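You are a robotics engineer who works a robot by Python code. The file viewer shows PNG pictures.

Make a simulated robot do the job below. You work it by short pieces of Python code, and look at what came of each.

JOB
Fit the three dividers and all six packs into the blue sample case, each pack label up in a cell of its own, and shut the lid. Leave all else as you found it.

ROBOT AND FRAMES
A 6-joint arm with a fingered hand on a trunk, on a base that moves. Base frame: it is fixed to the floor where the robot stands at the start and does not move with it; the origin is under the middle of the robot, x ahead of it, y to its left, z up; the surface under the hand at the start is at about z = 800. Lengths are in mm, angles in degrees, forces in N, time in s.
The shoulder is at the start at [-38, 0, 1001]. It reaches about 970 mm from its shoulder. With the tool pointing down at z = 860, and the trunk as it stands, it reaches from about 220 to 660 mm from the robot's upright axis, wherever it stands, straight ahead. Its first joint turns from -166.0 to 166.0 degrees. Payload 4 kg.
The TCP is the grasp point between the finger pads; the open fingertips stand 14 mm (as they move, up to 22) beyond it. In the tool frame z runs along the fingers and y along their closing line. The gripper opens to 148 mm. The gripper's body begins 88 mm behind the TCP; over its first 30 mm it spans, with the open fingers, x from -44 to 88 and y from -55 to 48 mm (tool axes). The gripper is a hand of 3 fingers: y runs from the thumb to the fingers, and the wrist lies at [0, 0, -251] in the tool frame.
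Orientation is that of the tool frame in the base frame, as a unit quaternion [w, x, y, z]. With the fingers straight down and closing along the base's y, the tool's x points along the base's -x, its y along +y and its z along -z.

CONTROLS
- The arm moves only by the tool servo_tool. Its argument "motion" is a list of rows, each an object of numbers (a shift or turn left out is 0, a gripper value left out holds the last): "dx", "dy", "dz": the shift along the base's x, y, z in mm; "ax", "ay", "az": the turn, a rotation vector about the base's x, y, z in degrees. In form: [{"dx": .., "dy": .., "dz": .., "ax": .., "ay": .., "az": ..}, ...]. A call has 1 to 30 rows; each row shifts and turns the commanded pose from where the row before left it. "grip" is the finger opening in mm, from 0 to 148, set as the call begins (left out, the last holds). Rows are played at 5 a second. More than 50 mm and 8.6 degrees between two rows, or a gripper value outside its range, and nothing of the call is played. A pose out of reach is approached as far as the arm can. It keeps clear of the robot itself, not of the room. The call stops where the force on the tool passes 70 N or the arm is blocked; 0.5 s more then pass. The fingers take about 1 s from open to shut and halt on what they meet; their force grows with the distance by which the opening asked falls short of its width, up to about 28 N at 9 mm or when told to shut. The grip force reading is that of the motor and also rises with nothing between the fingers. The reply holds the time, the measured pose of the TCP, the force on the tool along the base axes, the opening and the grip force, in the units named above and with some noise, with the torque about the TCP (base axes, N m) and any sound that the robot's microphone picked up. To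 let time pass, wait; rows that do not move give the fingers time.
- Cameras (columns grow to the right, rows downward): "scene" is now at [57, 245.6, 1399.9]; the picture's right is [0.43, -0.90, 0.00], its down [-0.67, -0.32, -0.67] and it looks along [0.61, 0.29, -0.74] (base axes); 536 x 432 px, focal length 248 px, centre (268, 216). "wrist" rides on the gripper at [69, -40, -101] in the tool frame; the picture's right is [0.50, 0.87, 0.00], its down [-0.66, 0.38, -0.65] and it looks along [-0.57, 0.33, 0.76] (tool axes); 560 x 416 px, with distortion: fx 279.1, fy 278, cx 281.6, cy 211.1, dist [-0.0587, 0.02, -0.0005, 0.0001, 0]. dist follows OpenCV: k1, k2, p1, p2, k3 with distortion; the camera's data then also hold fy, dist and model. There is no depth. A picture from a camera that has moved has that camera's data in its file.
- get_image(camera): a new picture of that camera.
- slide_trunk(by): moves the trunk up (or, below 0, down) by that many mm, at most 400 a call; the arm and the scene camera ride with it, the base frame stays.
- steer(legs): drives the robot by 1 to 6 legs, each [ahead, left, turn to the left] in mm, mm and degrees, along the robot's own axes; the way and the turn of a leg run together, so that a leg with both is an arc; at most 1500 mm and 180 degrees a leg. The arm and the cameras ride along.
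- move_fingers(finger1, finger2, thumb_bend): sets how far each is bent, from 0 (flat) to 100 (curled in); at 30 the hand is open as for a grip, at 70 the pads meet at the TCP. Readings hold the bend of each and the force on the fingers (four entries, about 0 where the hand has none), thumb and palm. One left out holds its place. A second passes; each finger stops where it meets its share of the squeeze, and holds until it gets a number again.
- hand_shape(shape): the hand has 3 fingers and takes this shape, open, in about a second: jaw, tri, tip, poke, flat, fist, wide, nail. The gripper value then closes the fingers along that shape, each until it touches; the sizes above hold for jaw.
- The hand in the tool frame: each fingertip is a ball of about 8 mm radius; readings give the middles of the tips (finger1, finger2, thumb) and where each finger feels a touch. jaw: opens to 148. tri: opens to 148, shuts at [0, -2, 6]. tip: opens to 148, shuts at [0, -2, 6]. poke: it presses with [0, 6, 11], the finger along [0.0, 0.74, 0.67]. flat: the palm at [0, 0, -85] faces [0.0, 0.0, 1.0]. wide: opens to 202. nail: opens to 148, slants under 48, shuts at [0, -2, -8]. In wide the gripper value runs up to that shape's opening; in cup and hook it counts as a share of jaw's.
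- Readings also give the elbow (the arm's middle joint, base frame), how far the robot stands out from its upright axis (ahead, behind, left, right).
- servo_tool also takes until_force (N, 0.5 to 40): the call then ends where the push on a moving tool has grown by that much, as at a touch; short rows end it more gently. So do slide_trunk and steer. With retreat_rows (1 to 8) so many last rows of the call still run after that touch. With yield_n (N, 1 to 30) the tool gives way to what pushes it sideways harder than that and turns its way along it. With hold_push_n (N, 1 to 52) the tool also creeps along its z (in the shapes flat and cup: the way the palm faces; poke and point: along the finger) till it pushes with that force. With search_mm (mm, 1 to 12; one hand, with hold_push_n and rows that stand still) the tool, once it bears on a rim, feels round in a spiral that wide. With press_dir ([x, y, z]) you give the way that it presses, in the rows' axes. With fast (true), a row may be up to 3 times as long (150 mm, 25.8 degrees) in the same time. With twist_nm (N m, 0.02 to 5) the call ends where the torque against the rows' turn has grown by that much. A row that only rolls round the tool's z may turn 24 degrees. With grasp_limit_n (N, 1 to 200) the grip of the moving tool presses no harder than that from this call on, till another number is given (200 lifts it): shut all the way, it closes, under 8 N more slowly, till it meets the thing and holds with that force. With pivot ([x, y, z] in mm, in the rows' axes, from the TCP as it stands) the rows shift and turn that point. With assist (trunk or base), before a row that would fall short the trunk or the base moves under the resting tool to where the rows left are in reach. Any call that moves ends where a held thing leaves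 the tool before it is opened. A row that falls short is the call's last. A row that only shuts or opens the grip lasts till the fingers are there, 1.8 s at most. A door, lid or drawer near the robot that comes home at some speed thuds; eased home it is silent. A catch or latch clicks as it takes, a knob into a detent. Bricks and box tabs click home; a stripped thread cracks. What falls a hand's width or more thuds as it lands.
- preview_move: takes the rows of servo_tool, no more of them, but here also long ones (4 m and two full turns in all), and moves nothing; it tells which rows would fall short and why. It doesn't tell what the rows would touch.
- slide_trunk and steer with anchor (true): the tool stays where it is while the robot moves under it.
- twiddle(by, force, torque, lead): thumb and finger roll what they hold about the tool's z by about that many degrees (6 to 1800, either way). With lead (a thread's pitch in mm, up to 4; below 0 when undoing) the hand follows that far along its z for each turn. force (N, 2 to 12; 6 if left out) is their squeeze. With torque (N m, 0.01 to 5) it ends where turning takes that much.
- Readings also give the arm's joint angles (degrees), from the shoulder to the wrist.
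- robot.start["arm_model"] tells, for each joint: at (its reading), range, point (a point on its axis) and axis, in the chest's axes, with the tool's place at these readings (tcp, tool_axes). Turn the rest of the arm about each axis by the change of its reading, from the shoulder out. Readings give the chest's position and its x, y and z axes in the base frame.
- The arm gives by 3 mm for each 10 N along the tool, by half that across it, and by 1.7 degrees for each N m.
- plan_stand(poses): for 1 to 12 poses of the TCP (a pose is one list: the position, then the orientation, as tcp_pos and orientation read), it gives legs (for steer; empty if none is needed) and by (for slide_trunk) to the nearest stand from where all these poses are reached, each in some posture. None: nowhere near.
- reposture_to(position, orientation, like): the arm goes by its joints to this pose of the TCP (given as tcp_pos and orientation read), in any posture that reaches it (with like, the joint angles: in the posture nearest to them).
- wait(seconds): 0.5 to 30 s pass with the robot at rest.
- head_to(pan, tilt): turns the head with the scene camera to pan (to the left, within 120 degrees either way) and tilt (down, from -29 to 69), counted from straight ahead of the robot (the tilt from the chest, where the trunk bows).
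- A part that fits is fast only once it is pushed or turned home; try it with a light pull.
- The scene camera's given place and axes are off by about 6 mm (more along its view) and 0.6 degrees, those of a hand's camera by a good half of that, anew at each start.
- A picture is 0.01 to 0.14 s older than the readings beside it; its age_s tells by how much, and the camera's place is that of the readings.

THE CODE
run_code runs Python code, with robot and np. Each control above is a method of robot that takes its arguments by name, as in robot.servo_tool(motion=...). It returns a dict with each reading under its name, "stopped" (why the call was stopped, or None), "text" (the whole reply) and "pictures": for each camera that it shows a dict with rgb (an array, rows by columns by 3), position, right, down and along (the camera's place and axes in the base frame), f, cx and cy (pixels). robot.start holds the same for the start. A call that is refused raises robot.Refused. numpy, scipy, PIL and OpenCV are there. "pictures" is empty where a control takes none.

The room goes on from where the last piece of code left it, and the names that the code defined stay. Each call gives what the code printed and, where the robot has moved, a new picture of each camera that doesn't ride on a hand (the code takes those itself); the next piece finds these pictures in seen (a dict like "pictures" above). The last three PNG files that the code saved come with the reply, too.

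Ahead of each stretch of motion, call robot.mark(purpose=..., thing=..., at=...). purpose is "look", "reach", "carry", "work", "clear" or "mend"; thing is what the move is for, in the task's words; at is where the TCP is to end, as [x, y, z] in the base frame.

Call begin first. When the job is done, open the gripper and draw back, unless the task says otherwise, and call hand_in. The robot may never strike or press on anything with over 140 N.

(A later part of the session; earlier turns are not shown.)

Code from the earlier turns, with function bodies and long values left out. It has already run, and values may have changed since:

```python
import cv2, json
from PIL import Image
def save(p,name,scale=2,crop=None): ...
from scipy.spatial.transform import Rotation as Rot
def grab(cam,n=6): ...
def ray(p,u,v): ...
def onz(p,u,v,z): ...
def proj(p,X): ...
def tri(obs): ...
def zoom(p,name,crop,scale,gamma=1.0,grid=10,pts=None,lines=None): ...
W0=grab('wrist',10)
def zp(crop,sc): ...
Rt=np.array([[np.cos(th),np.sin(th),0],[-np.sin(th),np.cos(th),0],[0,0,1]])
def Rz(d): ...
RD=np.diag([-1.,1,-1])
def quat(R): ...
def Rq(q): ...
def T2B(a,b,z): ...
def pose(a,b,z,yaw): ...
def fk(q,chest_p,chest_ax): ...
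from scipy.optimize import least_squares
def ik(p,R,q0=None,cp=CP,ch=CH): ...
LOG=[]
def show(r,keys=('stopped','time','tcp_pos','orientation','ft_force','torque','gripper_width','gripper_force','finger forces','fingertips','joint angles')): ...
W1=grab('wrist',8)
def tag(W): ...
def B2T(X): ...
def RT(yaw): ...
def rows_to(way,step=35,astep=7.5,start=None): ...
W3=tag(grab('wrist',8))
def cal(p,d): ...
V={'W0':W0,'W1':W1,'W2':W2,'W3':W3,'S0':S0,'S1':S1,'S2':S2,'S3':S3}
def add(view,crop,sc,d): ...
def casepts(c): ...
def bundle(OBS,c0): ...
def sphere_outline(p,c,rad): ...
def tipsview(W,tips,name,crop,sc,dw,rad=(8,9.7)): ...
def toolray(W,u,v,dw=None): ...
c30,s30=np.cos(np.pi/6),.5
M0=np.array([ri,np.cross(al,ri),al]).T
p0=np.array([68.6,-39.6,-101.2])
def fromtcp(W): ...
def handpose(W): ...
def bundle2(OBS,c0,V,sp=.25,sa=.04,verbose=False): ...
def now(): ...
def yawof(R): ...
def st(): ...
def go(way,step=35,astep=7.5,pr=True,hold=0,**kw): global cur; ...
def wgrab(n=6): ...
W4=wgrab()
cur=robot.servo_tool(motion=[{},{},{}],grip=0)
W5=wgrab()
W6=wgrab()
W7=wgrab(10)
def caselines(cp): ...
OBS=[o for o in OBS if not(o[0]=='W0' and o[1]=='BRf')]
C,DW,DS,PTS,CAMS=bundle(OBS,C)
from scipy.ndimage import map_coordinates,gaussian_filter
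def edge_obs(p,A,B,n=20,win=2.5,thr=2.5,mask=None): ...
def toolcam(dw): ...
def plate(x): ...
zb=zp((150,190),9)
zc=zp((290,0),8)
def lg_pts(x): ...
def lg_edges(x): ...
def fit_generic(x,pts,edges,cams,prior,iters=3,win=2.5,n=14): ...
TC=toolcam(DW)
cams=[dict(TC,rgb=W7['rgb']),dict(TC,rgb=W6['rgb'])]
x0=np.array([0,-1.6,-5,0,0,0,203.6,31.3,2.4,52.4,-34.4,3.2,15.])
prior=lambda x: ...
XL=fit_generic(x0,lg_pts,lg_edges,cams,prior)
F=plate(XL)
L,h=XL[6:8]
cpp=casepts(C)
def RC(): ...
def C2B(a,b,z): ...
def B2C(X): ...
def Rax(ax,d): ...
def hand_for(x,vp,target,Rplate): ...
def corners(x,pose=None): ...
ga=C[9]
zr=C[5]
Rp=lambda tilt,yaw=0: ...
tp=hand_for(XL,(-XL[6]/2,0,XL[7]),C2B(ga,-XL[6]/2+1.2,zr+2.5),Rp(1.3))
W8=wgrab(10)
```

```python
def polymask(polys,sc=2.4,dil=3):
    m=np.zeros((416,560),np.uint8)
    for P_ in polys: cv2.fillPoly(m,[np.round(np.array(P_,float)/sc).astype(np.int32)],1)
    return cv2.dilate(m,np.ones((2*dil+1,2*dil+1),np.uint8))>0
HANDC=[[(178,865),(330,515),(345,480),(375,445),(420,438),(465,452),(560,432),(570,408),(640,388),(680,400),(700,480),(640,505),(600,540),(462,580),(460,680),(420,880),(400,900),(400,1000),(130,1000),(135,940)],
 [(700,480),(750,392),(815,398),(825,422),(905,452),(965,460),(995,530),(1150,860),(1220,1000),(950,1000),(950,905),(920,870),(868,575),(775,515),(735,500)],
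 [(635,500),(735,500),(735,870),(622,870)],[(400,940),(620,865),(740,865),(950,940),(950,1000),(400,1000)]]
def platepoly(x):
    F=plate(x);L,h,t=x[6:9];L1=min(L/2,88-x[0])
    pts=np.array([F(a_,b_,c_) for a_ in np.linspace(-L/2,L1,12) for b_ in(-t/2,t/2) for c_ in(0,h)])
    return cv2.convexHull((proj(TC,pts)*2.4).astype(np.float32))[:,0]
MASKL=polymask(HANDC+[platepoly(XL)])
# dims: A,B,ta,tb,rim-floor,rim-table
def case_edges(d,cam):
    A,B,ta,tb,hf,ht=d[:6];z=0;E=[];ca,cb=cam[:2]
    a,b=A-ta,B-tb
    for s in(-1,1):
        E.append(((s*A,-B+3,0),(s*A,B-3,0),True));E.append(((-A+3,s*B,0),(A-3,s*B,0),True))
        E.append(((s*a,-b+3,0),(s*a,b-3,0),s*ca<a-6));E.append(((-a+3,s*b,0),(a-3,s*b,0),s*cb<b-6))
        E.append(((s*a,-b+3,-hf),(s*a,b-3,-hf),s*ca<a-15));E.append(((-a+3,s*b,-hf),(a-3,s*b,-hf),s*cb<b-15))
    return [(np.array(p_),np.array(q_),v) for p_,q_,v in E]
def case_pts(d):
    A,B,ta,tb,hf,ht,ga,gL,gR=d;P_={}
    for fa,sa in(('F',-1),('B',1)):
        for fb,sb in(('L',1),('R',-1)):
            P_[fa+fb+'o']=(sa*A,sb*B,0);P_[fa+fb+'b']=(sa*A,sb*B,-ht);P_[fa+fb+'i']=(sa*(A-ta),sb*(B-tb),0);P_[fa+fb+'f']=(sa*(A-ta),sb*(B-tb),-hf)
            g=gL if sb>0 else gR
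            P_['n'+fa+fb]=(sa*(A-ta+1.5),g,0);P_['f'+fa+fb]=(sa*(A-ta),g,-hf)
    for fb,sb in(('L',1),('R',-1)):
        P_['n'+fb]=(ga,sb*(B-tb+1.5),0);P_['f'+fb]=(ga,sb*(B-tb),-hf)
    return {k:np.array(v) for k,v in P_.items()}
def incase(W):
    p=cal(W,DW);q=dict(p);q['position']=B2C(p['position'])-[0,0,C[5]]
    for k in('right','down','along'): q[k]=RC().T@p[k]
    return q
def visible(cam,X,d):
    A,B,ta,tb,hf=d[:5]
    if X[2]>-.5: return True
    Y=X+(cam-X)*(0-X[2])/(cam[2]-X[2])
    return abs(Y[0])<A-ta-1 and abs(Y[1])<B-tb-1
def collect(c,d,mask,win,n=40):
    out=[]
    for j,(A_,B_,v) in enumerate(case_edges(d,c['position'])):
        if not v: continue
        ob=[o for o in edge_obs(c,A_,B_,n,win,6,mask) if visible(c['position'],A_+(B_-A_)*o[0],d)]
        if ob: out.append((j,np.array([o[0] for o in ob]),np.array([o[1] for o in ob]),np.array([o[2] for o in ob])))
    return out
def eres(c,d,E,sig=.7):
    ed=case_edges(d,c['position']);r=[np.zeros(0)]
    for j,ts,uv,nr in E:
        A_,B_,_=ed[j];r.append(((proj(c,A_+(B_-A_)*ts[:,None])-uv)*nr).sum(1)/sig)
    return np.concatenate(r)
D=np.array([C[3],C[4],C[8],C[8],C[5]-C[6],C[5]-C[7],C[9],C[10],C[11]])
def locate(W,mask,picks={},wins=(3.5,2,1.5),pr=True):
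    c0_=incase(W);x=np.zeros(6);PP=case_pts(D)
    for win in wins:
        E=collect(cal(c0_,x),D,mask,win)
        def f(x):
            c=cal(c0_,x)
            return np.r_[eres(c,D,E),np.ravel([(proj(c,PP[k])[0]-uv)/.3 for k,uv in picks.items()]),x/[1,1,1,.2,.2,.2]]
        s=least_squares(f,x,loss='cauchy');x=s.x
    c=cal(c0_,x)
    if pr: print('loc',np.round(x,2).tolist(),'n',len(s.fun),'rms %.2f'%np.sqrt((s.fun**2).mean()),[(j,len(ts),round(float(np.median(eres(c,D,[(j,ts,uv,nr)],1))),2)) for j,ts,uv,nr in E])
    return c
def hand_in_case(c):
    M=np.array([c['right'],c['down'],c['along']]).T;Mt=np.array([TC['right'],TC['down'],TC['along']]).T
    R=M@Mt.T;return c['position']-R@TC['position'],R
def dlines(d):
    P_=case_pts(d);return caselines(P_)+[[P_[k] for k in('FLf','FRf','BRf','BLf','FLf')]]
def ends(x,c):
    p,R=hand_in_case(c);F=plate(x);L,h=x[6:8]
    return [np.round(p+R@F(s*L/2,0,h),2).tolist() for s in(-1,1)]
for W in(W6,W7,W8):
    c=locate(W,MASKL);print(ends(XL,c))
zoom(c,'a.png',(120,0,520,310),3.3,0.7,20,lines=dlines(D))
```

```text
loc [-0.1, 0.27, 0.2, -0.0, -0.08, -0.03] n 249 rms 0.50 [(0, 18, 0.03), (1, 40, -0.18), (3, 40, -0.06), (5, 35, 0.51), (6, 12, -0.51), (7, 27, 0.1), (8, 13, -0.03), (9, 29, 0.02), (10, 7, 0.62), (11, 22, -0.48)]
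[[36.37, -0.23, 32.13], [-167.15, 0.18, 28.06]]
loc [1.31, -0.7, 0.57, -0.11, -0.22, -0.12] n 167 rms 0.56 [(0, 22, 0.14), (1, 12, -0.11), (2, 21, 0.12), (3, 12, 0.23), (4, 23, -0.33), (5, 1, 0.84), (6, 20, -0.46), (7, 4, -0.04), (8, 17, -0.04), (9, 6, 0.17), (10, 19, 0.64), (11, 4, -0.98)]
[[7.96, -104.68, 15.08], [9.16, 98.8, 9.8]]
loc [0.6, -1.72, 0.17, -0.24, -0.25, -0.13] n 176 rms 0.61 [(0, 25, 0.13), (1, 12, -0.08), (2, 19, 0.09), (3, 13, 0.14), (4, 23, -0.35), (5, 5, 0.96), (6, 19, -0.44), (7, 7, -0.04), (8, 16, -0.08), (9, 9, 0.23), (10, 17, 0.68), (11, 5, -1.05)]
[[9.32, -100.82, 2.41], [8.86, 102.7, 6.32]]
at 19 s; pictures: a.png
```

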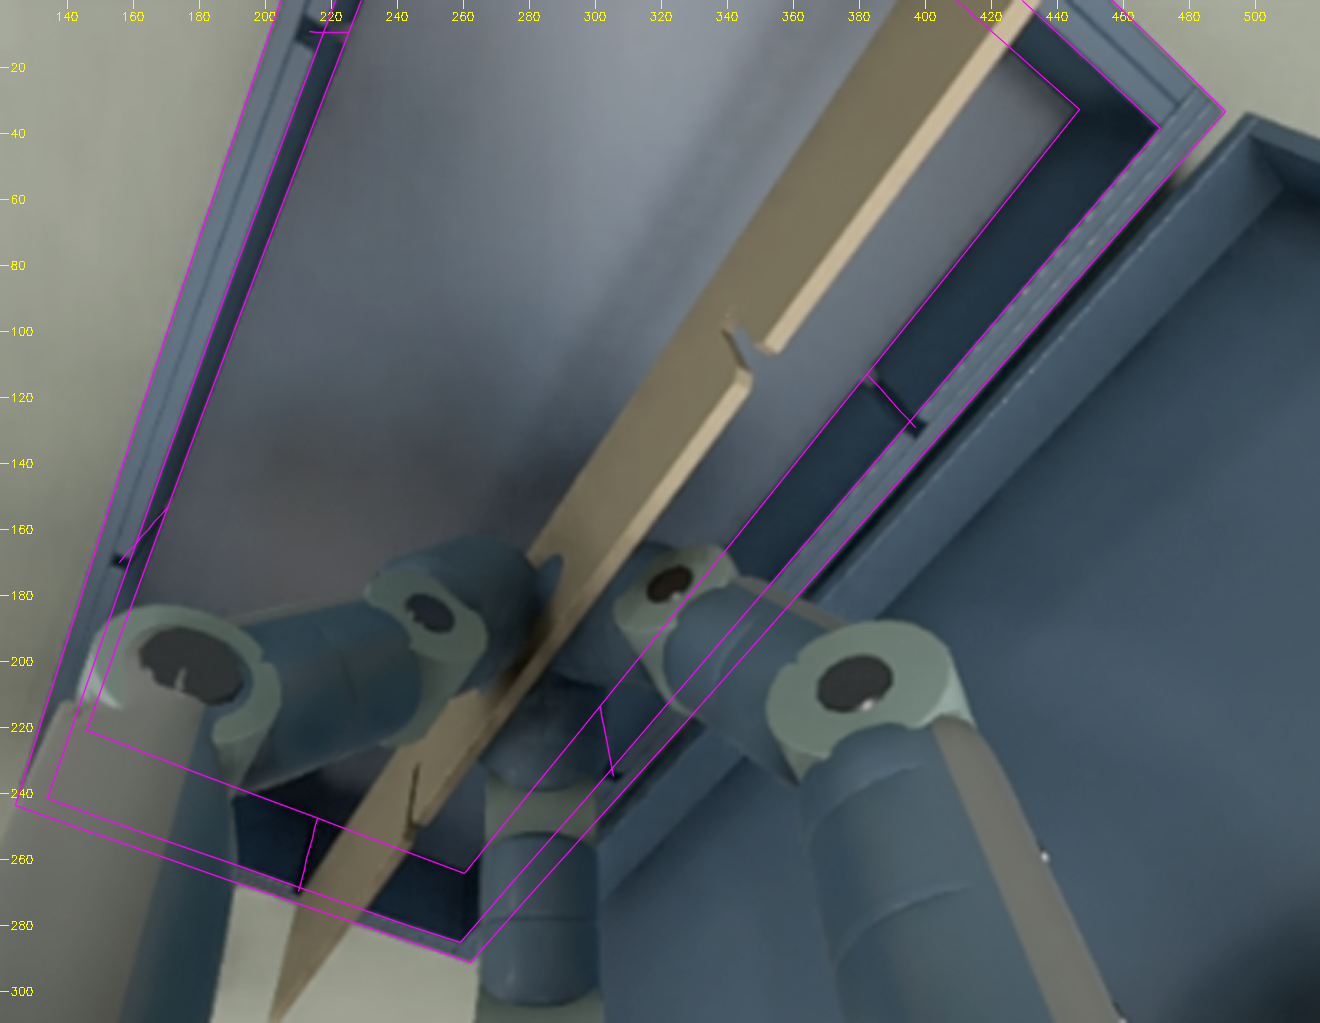

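```python
def finger_caps(tips):
    caps=[]
    for t in tips:
        t=np.array(t,float);r_=np.hypot(t[0],t[1]);e=np.array([t[0]/r_,t[1]/r_,0])
        rs=[7,24.4,58,82]
        dip=e*np.interp(r_,rs,[20.5,35.3,59,78.5])+[0,0,np.interp(r_,rs,[-13,-15,-18,-16.5])]
        pip=e*np.interp(r_,rs,[43,54.5,67.5,67])+[0,0,np.interp(r_,rs,[-34,-40.5,-48.3,-46])]
        base=e*36+[0,0,-88]
        caps+=[(t,8.5,dip,11),(dip,11,pip,12),(pip,13,base,14)]
    return caps
def handmask(tips,extra=[],dil=4):
    m=np.zeros((416,560),np.uint8)
    for A_,ra,B_,rb in finger_caps(tips):
        for s in np.linspace(0,1,8):
            c=A_+(B_-A_)*s
            q=proj(TC,np.array(sphere_outline(TC,c,ra+(rb-ra)*s)))
            if np.abs(q).max()<3000: cv2.fillPoly(m,[np.round(q).astype(np.int32)],1)
    m[360:,50:510]=1
    for P_ in extra: cv2.fillPoly(m,[np.round(np.array(P_)/2.4).astype(np.int32)],1)
    return cv2.dilate(m,np.ones((2*dil+1,2*dil+1),np.uint8))>0
def tips_r(r_): return [[r_*c30,r_*.5,6],[-r_*c30,r_*.5,6],[0,-r_,6]]
V['W8']=W8
MK={'W0':handmask(tips_r(82)),'W1':handmask(tips_r(82)),'W2':handmask(tips_r(58.3)),'W3':handmask(tips_r(24.4)),'W4':handmask(tips_r(18)),'W6':MASKL,'W7':MASKL,'W8':MASKL}
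add('W8',(120,0),3.3,{'nBL':(917,429),'nFR':(119,561),'nFL':(306,42),'nBR':(617,777)})
def joint(D0):
    views=list(MK);base={v:incase(V[v]) for v in views}
    x=np.r_[D0,np.zeros(6*len(views)),np.zeros(4),np.zeros(6)]
    def cam(x,i):
        c=cal(base[views[i]],x[9+6*i:15+6*i]+x[-6:]);g=x[-10:-6];Q=Rz(g[3]);c=dict(c)
        c['position']=Q@c['position']+g[:3]
        for k in('right','down','along'): c[k]=Q@c[k]
        return c
    for win in(3,1.75,1.5):
        E=[collect(cam(x,i),x[:9],MK[v],win) for i,v in enumerate(views)]
        def f(x):
            d=x[:9];PP=case_pts(d);r=[]
            for i,v in enumerate(views):
                c=cam(x,i);r.append(eres(c,d,E[i],1.0))
                r.append(np.ravel([(proj(c,PP[k])[0]-uv)/.35 for v2,k,uv in OBS if v2==v and k in PP and (k[0]=='n' or k[-1]=='b' or k[0]=='f')]))
            return np.r_[np.concatenate(r),(x[9:-10].reshape(-1,6)/[.5,.5,.5,.1,.1,.1]).ravel(),x[-6:]/[1,1,1,.2,.2,.2]]
        s=least_squares(f,x,loss='soft_l1',x_scale='jac');x=s.x
    print('D',np.round(x[:9],2).tolist(),'g',np.round(x[-10:],2).tolist())
    for i,v in enumerate(views):
        c=cam(x,i);print(v,np.round(x[9+6*i:15+6*i],2).tolist(),[(j,round(float(np.median(eres(c,x[:9],[(j,ts,uv,nr)],1))),2)) for j,ts,uv,nr in E[i] if len(ts)>3])
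    return x,{v:cam(x,i) for i,v in enumerate(views)}
xj,CJ=joint(D)
zoom(CJ['W8'],'a.png',(120,0,520,310),3.3,0.7,20,lines=dlines(xj[:9]))
im=W1['rgb'].copy();im[MK['W1']]//=2;im2=W3['rgb'].copy();im2[MK['W3']]//=2;Image.fromarray(np.hstack([im,im2])).save('b.png')
```

```text
D [54.97, 105.04, 5.75, 5.82, 23.02, 27.51, 7.92, 52.04, -34.08] g [-0.2, 0.13, 0.0, -0.03, 0.64, -0.2, -0.1, -0.03, -0.11, -0.09]
W0 [0.14, 0.14, 0.07, -0.06, 0.02, -0.08] [(0, 0.03), (1, -0.19), (6, -0.06), (7, -0.02), (8, 0.12), (9, -0.08), (10, -0.0), (11, 0.13)]
W1 [-0.02, -0.36, -0.0, 0.08, 0.01, 0.02] [(0, -0.25), (1, -0.04), (3, -0.01), (5, -0.0), (6, -0.18), (7, 0.02), (8, 0.17), (9, -0.05), (10, -0.01), (11, -0.01)]
W2 [0.1, 0.0, -0.45, -0.01, 0.03, -0.01] [(0, -0.13), (6, -0.29), (7, -0.01), (8, 0.16), (9, -0.12), (10, 0.08), (11, 0.04)]
W3 [0.06, 0.01, -0.15, 0.01, -0.03, -0.01] [(0, -0.43), (7, 0.08), (9, -0.05), (11, -0.08)]
W4 [0.01, 0.19, 0.57, 0.0, 0.06, -0.05] [(0, -0.25), (7, 0.26), (9, -0.1), (11, -0.15)]
W6 [-0.56, 0.29, -0.18, 0.01, -0.02, 0.03] [(0, 0.13), (1, -0.03), (3, -0.04), (5, 0.06), (6, -0.18), (7, -0.02), (8, 0.29), (9, -0.02), (10, 0.18), (11, 0.05)]
W7 [0.28, 0.1, 0.29, 0.01, -0.0, 0.05] [(0, 0.09), (1, -0.04), (2, 0.11), (3, 0.21), (4, -0.23), (6, -0.25), (7, -0.01), (8, 0.2), (9, 0.38), (10, 0.21), (11, -0.29)]
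W8 [-0.01, -0.84, -0.07, -0.06, -0.16, 0.02] [(0, 0.1), (1, 0.09), (2, 0.07), (3, 0.23), (4, -0.16), (5, 0.28), (6, -0.2), (7, -0.1), (8, 0.1), (9, 0.45), (10, 0.26), (11, -0.33)]
at 19 s; pictures: a.png, b.png
```

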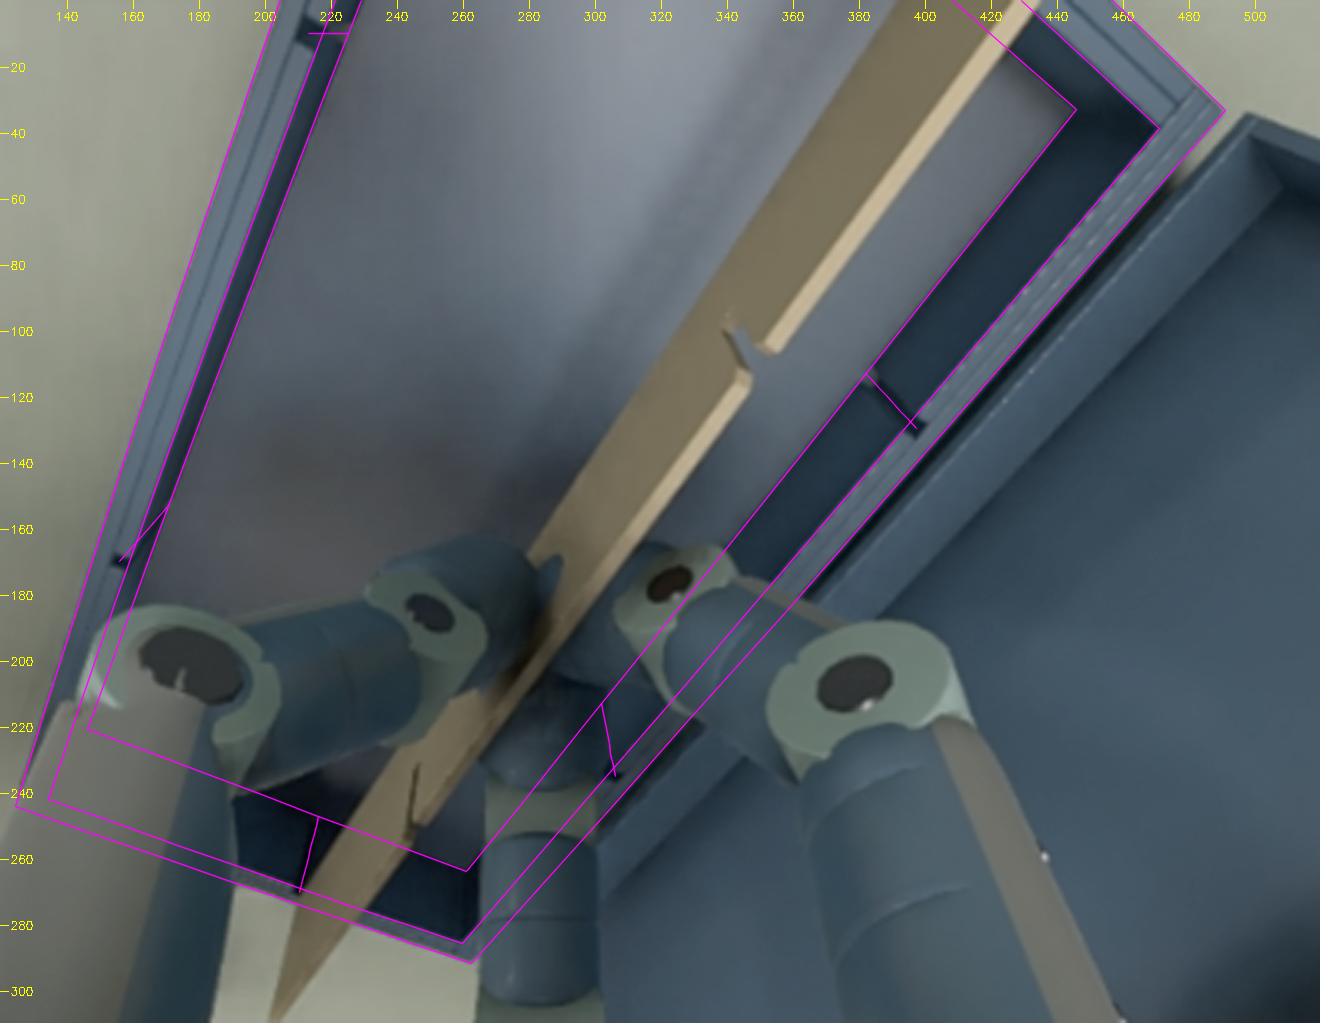

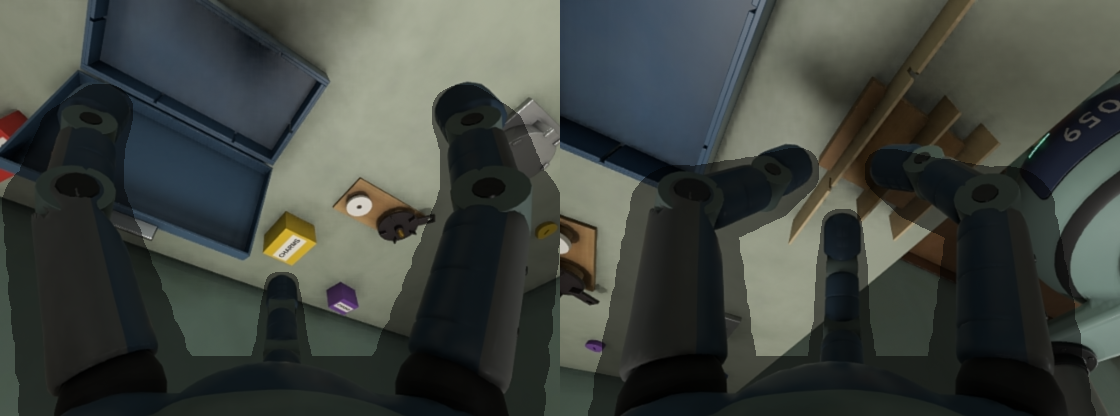

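```python
D=xj[:9].copy()
print(ends(XL,CJ['W8']),ends(XL,CJ['W7']))
c=locate(W8,MASKL);e=np.array(ends(XL,c));print(e)
def nudge(d,rv=(0,0,0),n=2,hold=2,pivot=None,**kw):
    global cur
    d=RC()@np.array(d,float)/n;rv=RC()@np.array(rv,float)/n
    rows=[dict(zip(('dx','dy','dz','ax','ay','az'),map(float,np.r_[d,rv])))]*n+[{}]*hold
    if pivot is not None: kw['pivot']=(RC()@np.array(pivot,float)).tolist()
    cur=robot.servo_tool(motion=rows,**kw);LOG.append(cur);st()
da=D[6]-e[:,0].mean();dyaw=np.degrees((e[1,0]-e[0,0])/203.6)
print(da,dyaw)
nudge([da,0,-1.2],[0,0,dyaw],n=2,hold=3)
W9=wgrab(10);c=locate(W9,MASKL);print(ends(XL,c))
zoom(W9,'b.png',(180,235,250,315),14,0.6,10)
```

```text
[[8.95, -100.65, 2.64], [8.81, 102.86, 7.05]] [[7.67, -104.59, 15.38], [8.93, 98.91, 10.6]]
loc [0.32, -0.95, -0.33, -0.05, -0.21, -0.09] n 176 rms 0.31 [(0, 26, 0.06), (1, 12, -0.04), (2, 19, 0.05), (3, 13, 0.09), (4, 23, -0.2), (5, 5, 0.19), (6, 19, -0.28), (7, 7, -0.15), (8, 16, 0.05), (9, 9, 0.31), (10, 17, 0.22), (11, 4, -0.39)]
[[   9.1 -100.8    2.7]
 [   8.7  102.7    7.3]]
-0.9770756251070845 -0.12663605491594795
t 20.1 stop None T [643.2, 82.29, 856.29] yaw -91.73 z [-0.47, 2.55] F [ 0.4  0.2 -0.4] Tq [0.04, 0.03, 0.02] w 2.0 27.9 [0.0, 0.1, 0.0, 0.0, 26.2, 0.0] j [-9.9, 15.1, 0.0, 107.6, 0.9, 46.3, 9.9]
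{'mean force': [-0.01, -0.06, -0.03], 'touch': [None, None, [-0.1, -2.5, 4.6]]}
loc [-0.62, 0.15, -1.23, -0.01, -0.21, -0.09] n 177 rms 0.32 [(0, 23, 0.08), (1, 12, -0.14), (2, 18, 0.04), (3, 13, 0.14), (4, 23, -0.23), (5, 6, 0.14), (6, 20, -0.26), (7, 7, -0.1), (8, 18, 0.09), (9, 9, 0.3), (10, 17, 0.2), (11, 5, -0.39)]
[[8.13, -100.43, 1.67], [7.77, 103.08, 6.12]]
at 20 s; pictures: scene, b.png
```

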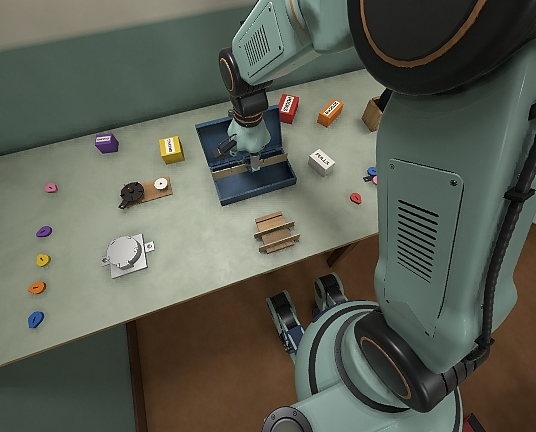

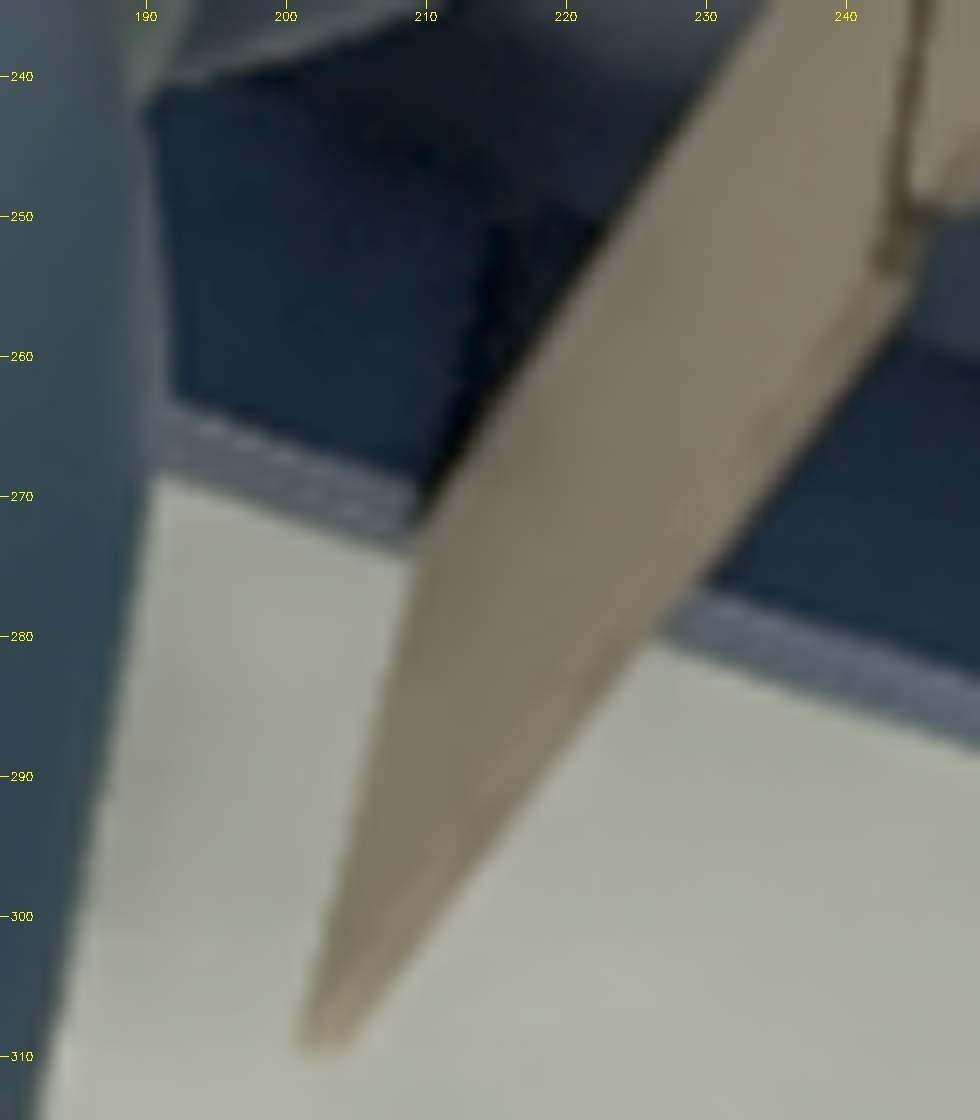

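```python
robot.mark(purpose='work',thing='the long divider into its grooves',at=T2B(642,81,832).tolist())
nudge([-0.1,0,-4.4],n=5,hold=2,until_force=2.5)
W10=wgrab(10);c=locate(W10,MASKL);print(ends(XL,c))
zoom(W10,'b.png',(180,235,250,315),14,0.6,10)
def platecheck(W,Wref,x):
    out=[]
    for A_,B_ in lg_edges(x):
        o1=edge_obs(dict(TC,rgb=W['rgb']),A_,B_,10,3);o0=edge_obs(dict(TC,rgb=Wref['rgb']),A_,B_,10,3)
        d0={o[0]:o for o in o0};dd=[(o[1]-d0[o[0]][1])@o[2] for o in o1 if o[0] in d0]
        out.append(round(float(np.median(dd)),2) if dd else None)
    return out
print(platecheck(W10,W9,XL))
```

```text
t 21.7 stop None T [642.39, 80.36, 852.74] yaw -91.81 z [-0.55, 2.46] F [ 0.6 -0.3  0.2] Tq [0.01, -0.02, 0.02] w 2.0 27.8 [0.0, 0.0, 0.1, 0.0, 26.2, 0.1] j [-9.9, 15.6, 0.0, 107.8, 0.9, 45.6, 9.9]
{'mean force': [-0.4, -0.3, -0.3], 'touch': [None, None, [-0.1, -2.5, 5.4]]}
loc [0.52, -1.47, -1.14, 0.06, -0.04, -0.07] n 178 rms 0.34 [(0, 24, 0.08), (1, 13, -0.04), (2, 18, 0.11), (3, 13, 0.06), (4, 22, -0.21), (5, 6, 0.17), (6, 20, -0.29), (7, 5, -0.13), (8, 18, 0.09), (9, 10, 0.24), (10, 17, 0.2), (11, 6, -0.4)]
[[8.06, -100.45, -3.08], [7.66, 103.06, 1.48]]
[0.0, -0.01, -0.0, -0.01, -0.0, 0.03, 0.01, 0.0]
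at 22 s; pictures: scene, b.png
```

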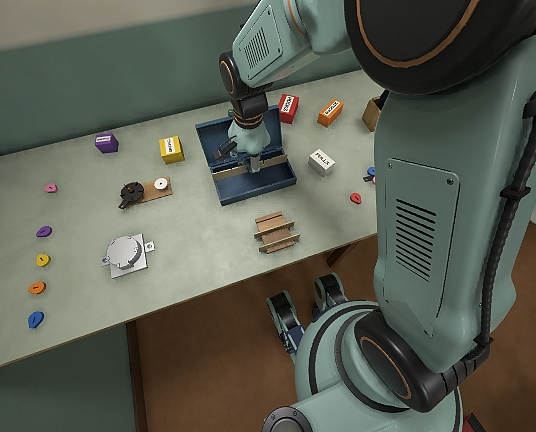

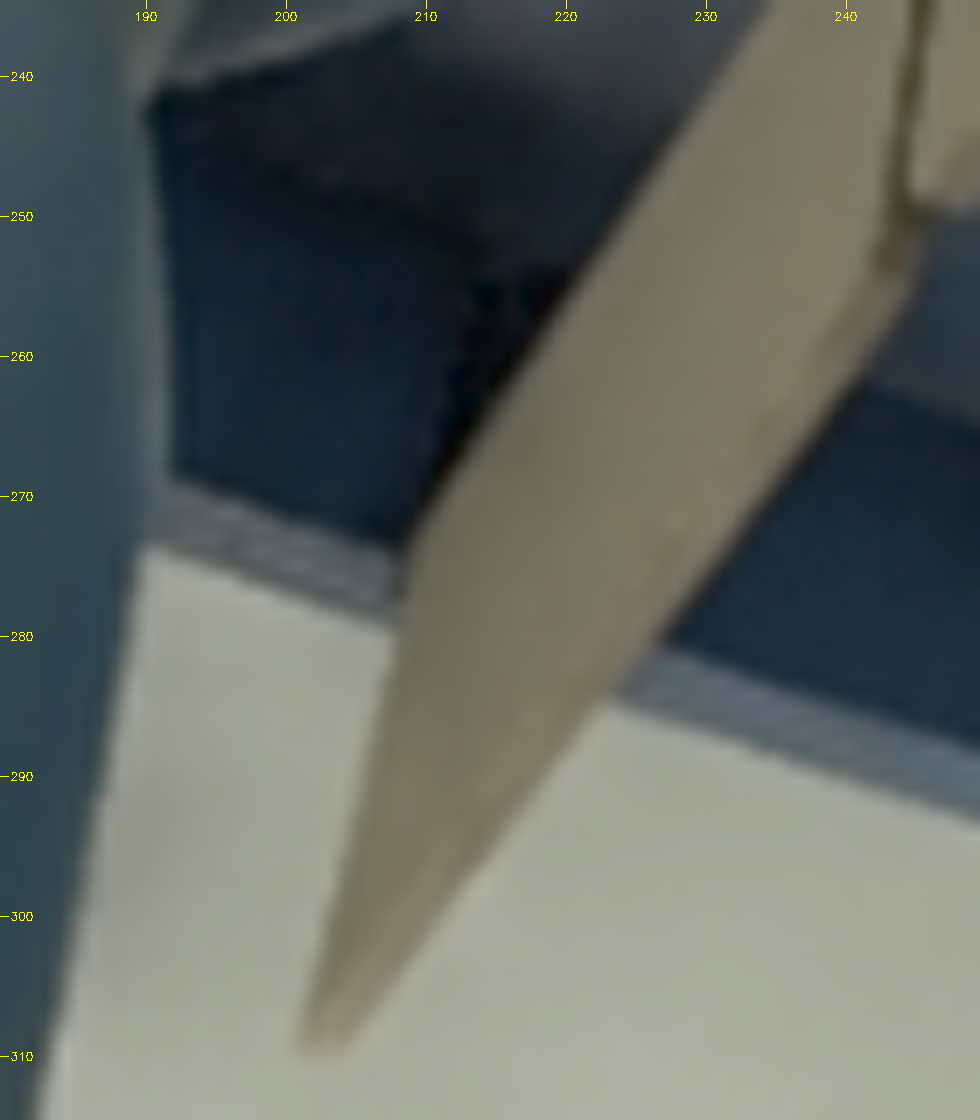

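```python
def rowsC(segs):
    rows=[]
    for d,rv,n in segs:
        rows+=[dict(zip(('dx','dy','dz','ax','ay','az'),map(float,np.r_[RC()@np.array(d,float)/n,RC()@np.array(rv,float)/n])))]*n
    return rows
def run(rows,**kw):
    global cur
    cur=robot.servo_tool(motion=rows,**kw);LOG.append(cur);st()
ph,Rh=hand_in_case(c);piv=np.array(ends(XL,c)[0])-ph
run(rowsC([([0,-1.4,0],[0,0,-.06],2),([0,0,0],[0,0,0],1),([0,0,0],[-1.28,0,0],6),([0,0,0],[0,0,0],2)]),pivot=(RC()@piv).tolist(),until_force=2.5)
W11=wgrab(8);c=locate(W11,MASKL);print(ends(XL,c),platecheck(W11,W9,XL))
zoom(W11,'b.png',(120,0,520,320),3,0.6,20)
```

```text
t 24.1 stop None T [642.79, 81.15, 849.48] yaw -92.27 z [-0.37, 1.4] F [-0.5  0.1  0.2] Tq [-0.02, 0.03, 0.01] w 2.0 27.9 [0.0, 0.0, 0.0, 0.1, 26.1, 0.0] j [-10.4, 15.9, 0.0, 107.7, -0.8, 45.5, 12.1]
{'mean force': [0.17, -0.57, 0.18], 'touch': [None, None, [0.1, -2.3, 5.4]]}
loc [0.52, 0.2, -1.14, -0.02, -0.12, -0.06] n 182 rms 0.34 [(0, 25, 0.06), (1, 13, -0.13), (2, 18, 0.11), (3, 13, 0.09), (4, 22, -0.23), (5, 10, 0.25), (6, 20, -0.26), (7, 6, -0.09), (8, 18, 0.06), (9, 8, 0.29), (10, 17, 0.21), (11, 6, -0.34)]
[[8.17, -101.52, -3.11], [9.57, 102.03, -2.67]] [-0.06, 0.04, -0.08, -0.08, -0.04, 0.02, 0.09, 0.05]
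at 24 s; pictures: scene, b.png
```

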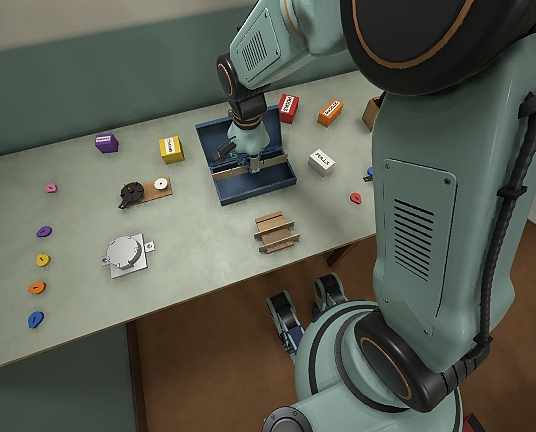

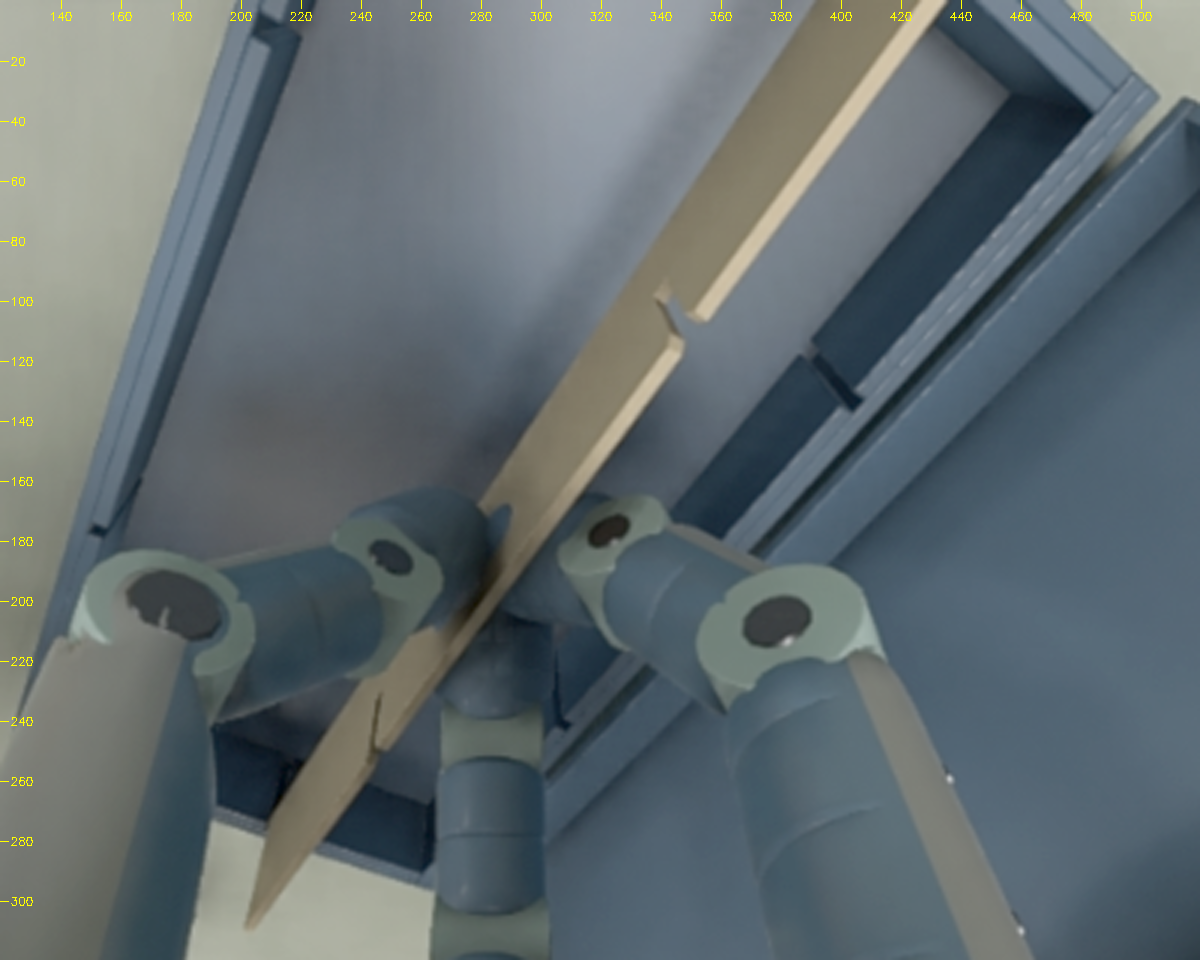

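```python
def strip(Ws,crop,sc,name,gamma=.6):
    x0,y0,x1,y1=crop
    Image.fromarray(np.hstack([cv2.resize((255*(W['rgb'][y0:y1,x0:x1]/255)**gamma).astype(np.uint8),None,fx=sc,fy=sc,interpolation=cv2.INTER_CUBIC) for W in Ws])).save(name)
strip([W4,W5,W11],(330,85,362,125),14,'a.png')
strip([W4,W5,W11],(230,222,262,262),14,'b.png')
strip([W4,W5,W6],(192,262,224,316),14,'c.png')
S5=grab('scene',10)
```

```text
at 24 s; pictures: a.png, b.png, c.png
```

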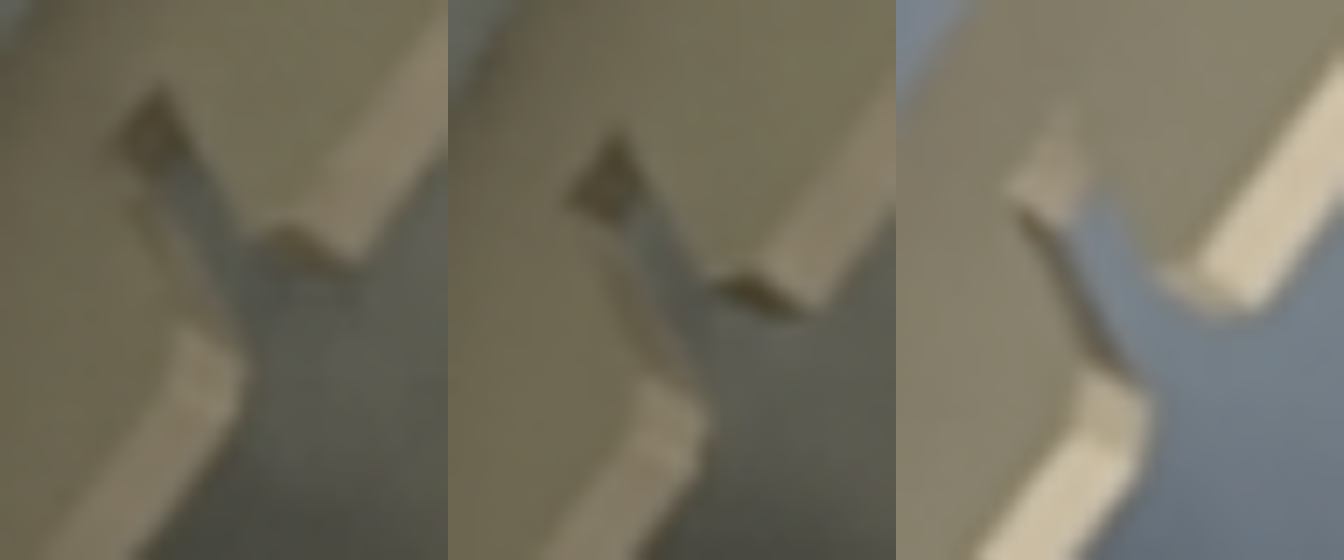

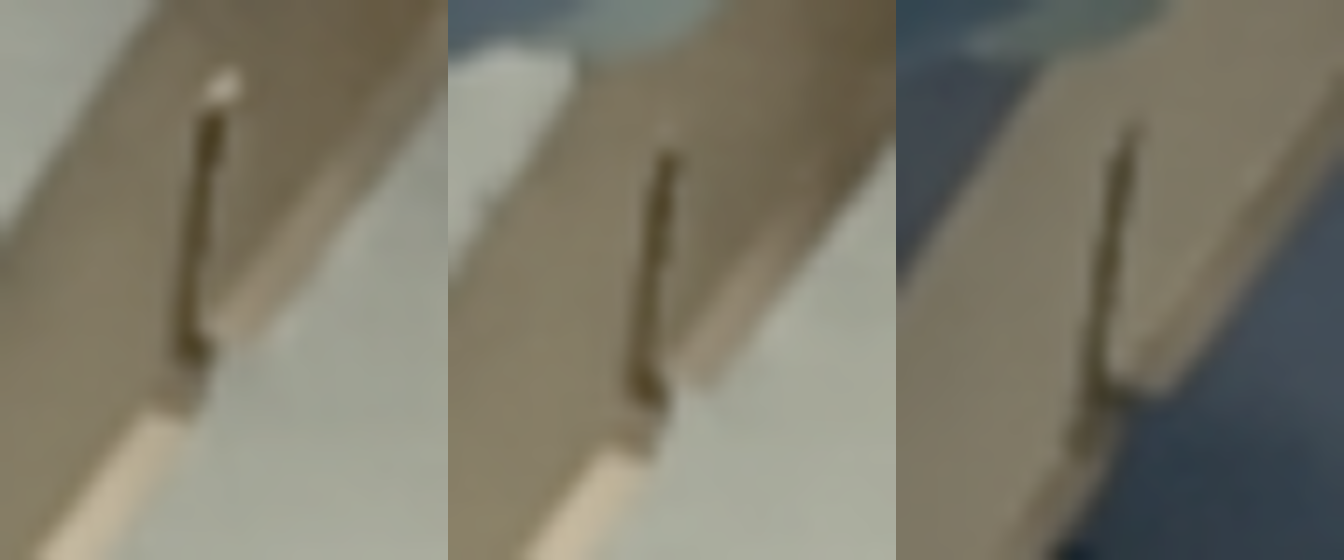

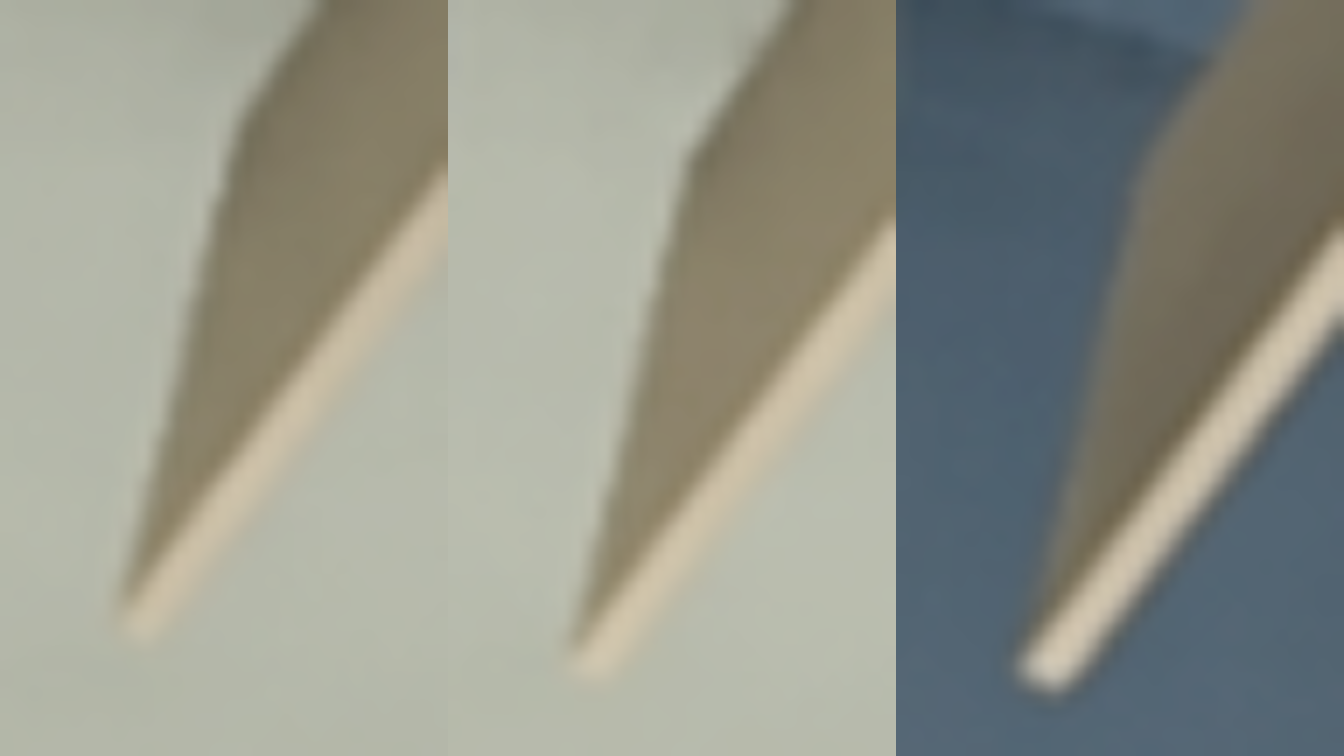

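```python
# in-rack pose in the hand at W4 (from the joint fit), then the measured pixel shifts
c4=CJ['W4'];p4,R4=hand_in_case(c4)
def w2c(X): return B2C(X)-[0,0,C[5]]
for k in('lgL','lgsL','lgsR','lgR'): print(k,R4.T@(w2c(PTS[k])-p4))
up=R4.T@np.array([0,0,-1.]);print('down in tool',np.degrees(up[:2]))
feat=np.array([[50.5,-1.8,-3.8],[-35.5,-1.8,-3.8],[-103,-1.8,-3.8]]);dpx=np.array([[.75,3.2],[.3,2.9],[.2,2.75]])
def f(x):
    Q=Rot.from_rotvec(np.radians([0,x[3],x[4]])).as_matrix()
    return np.r_[((proj(TC,feat@Q.T+x[:3])-proj(TC,feat))-dpx).ravel()/.15,x[0]/.3]
s=least_squares(f,np.zeros(5));print(np.round(s.x,2).tolist(),np.round(np.sqrt(np.diag(np.linalg.inv(s.jac.T@s.jac))),2).tolist())
pitch=np.degrees(up[0])+s.x[3];print(pitch)
prior=lambda x:np.r_[(x[6]-203.6)/.3,(x[7]-31.3)/.6,(x[9]-52.04)/.15,(x[10]+34.08)/.15,x[3]/3,(x[4]-pitch)/.1]
XL2=fit_generic(XL,lg_pts,lg_edges,cams,prior)
print(ends(XL2,c))
```

```text
lgL [-102.9   -3.1   -4.6]
lgsL [-35.5  -2.8  -4.4]
lgsR [51.6 -2.4 -4.6]
lgR [100.7  -2.9  -3.3]
down in tool [-0.2  0.1]
[-0.49, 0.51, -1.41, -0.1, -0.08] [0.11, 0.11, 0.25, 0.14, 0.07]
-0.27474678339366504
x [-1.38, -1.75, -6.1, -0.58, -0.37, -0.2, 203.64, 30.3, 2.04, 52.04, -34.06, 2.56, 15.52] 
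sd [0.23, 0.14, 0.37, 0.24, 0.14, 0.05, 0.3, 0.39, 0.04, 0.15, 0.15, 0.29, 0.33] rms 0.6888318587446715 239
[[8.01, -100.46, -2.24], [8.42, 103.15, 1.06]]
at 24 s; pictures: none, as the robot has not moved
```

```python
XL=XL2
ph,Rh=hand_in_case(c);piv=np.array(ends(XL,c)[0])-ph
run(rowsC([([0,-1.3,0],[-.1,0,.12],2),([0,0,0],[0,0,0],1),([0,0,0],[-.85,0,0],5),([0,0,0],[0,0,0],2)]),pivot=(RC()@piv).tolist(),until_force=2.2)
W12=wgrab(8);c=locate(W12,MASKL);print(ends(XL,c),platecheck(W12,W9,XL))
```

```text
t 26.3 stop None T [642.34, 79.93, 848.83] yaw -91.81 z [-0.72, 0.5] F [ 1.2 -0.8 -0.1] Tq [0.05, -0.02, 0.0] w 2.0 28.2 [0.1, 0.0, 0.1, 0.0, 26.1, 0.1] j [-10.8, 16.1, 0.0, 107.5, -2.0, 46.0, 12.9]
{'mean force': [0.25, -0.02, -0.12], 'touch': [None, None, [-0.2, -3.9, 4.4]]}
loc [0.62, -0.49, -1.22, 0.0, -0.14, -0.12] n 184 rms 0.33 [(0, 25, 0.06), (1, 12, -0.09), (2, 18, 0.1), (3, 13, 0.1), (4, 21, -0.24), (5, 10, 0.17), (6, 21, -0.3), (7, 6, -0.09), (8, 18, 0.05), (9, 9, 0.36), (10, 18, 0.21), (11, 7, -0.42)]
[[8.07, -101.52, -1.7], [6.72, 102.12, -1.6]] [0.87, -0.46, 1.7, 1.7, 0.78, 0.91, -0.65, -0.47]
at 26 s; pictures: scene
```

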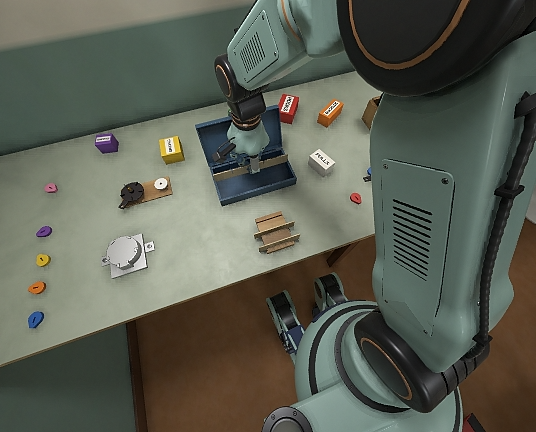

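```python
strip([W11,W12],(192,262,224,316),14,'c.png')
strip([W11,W12],(330,85,362,125),14,'a.png')
def shift(Wa,Wb,crop):
    x0,y0,x1,y1=crop
    A_=Wa['rgb'].astype(float).mean(2);B_=Wb['rgb'].astype(float).mean(2)
    yy,xx=np.mgrid[y0:y1,x0:x1]
    f=lambda d:(map_coordinates(B_,[yy+d[1],xx+d[0]],order=3,prefilter=False)*d[2]+d[3]-map_coordinates(A_,[yy,xx],order=3,prefilter=False)).ravel()
    return np.round(least_squares(f,[0,0,1,0]).x[:2],2)
dpx=np.array([shift(W11,W12,cr) for cr in[(334,90,358,122),(239,229,251,256),(196,298,214,314)]]);print(dpx.tolist())
F=plate(XL);feat=np.array([F(52,0,4),F(-34,0,5),F(-101,0,2)])
def fd(x):
    Q=Rot.from_rotvec(np.radians([0,x[3],x[4]])).as_matrix()
    return np.r_[((proj(TC,(feat-[0,0,5])@Q.T+[0,0,5]+x[:3])-proj(TC,feat))-dpx).ravel()/.1,x[:3]/.2]
s=least_squares(fd,np.zeros(5));print(np.round(s.x,2).tolist(),s.fun)
```

```text
[[0.72, 1.0], [-0.1, -0.28], [-0.41, -1.0]]
[-0.05, 0.09, 0.0, 0.38, 0.27] [ 0.1 -0.1 -0.4 -0.   0.2  0.  -0.3  0.5  0. ]
at 26 s; pictures: c.png, a.png
```

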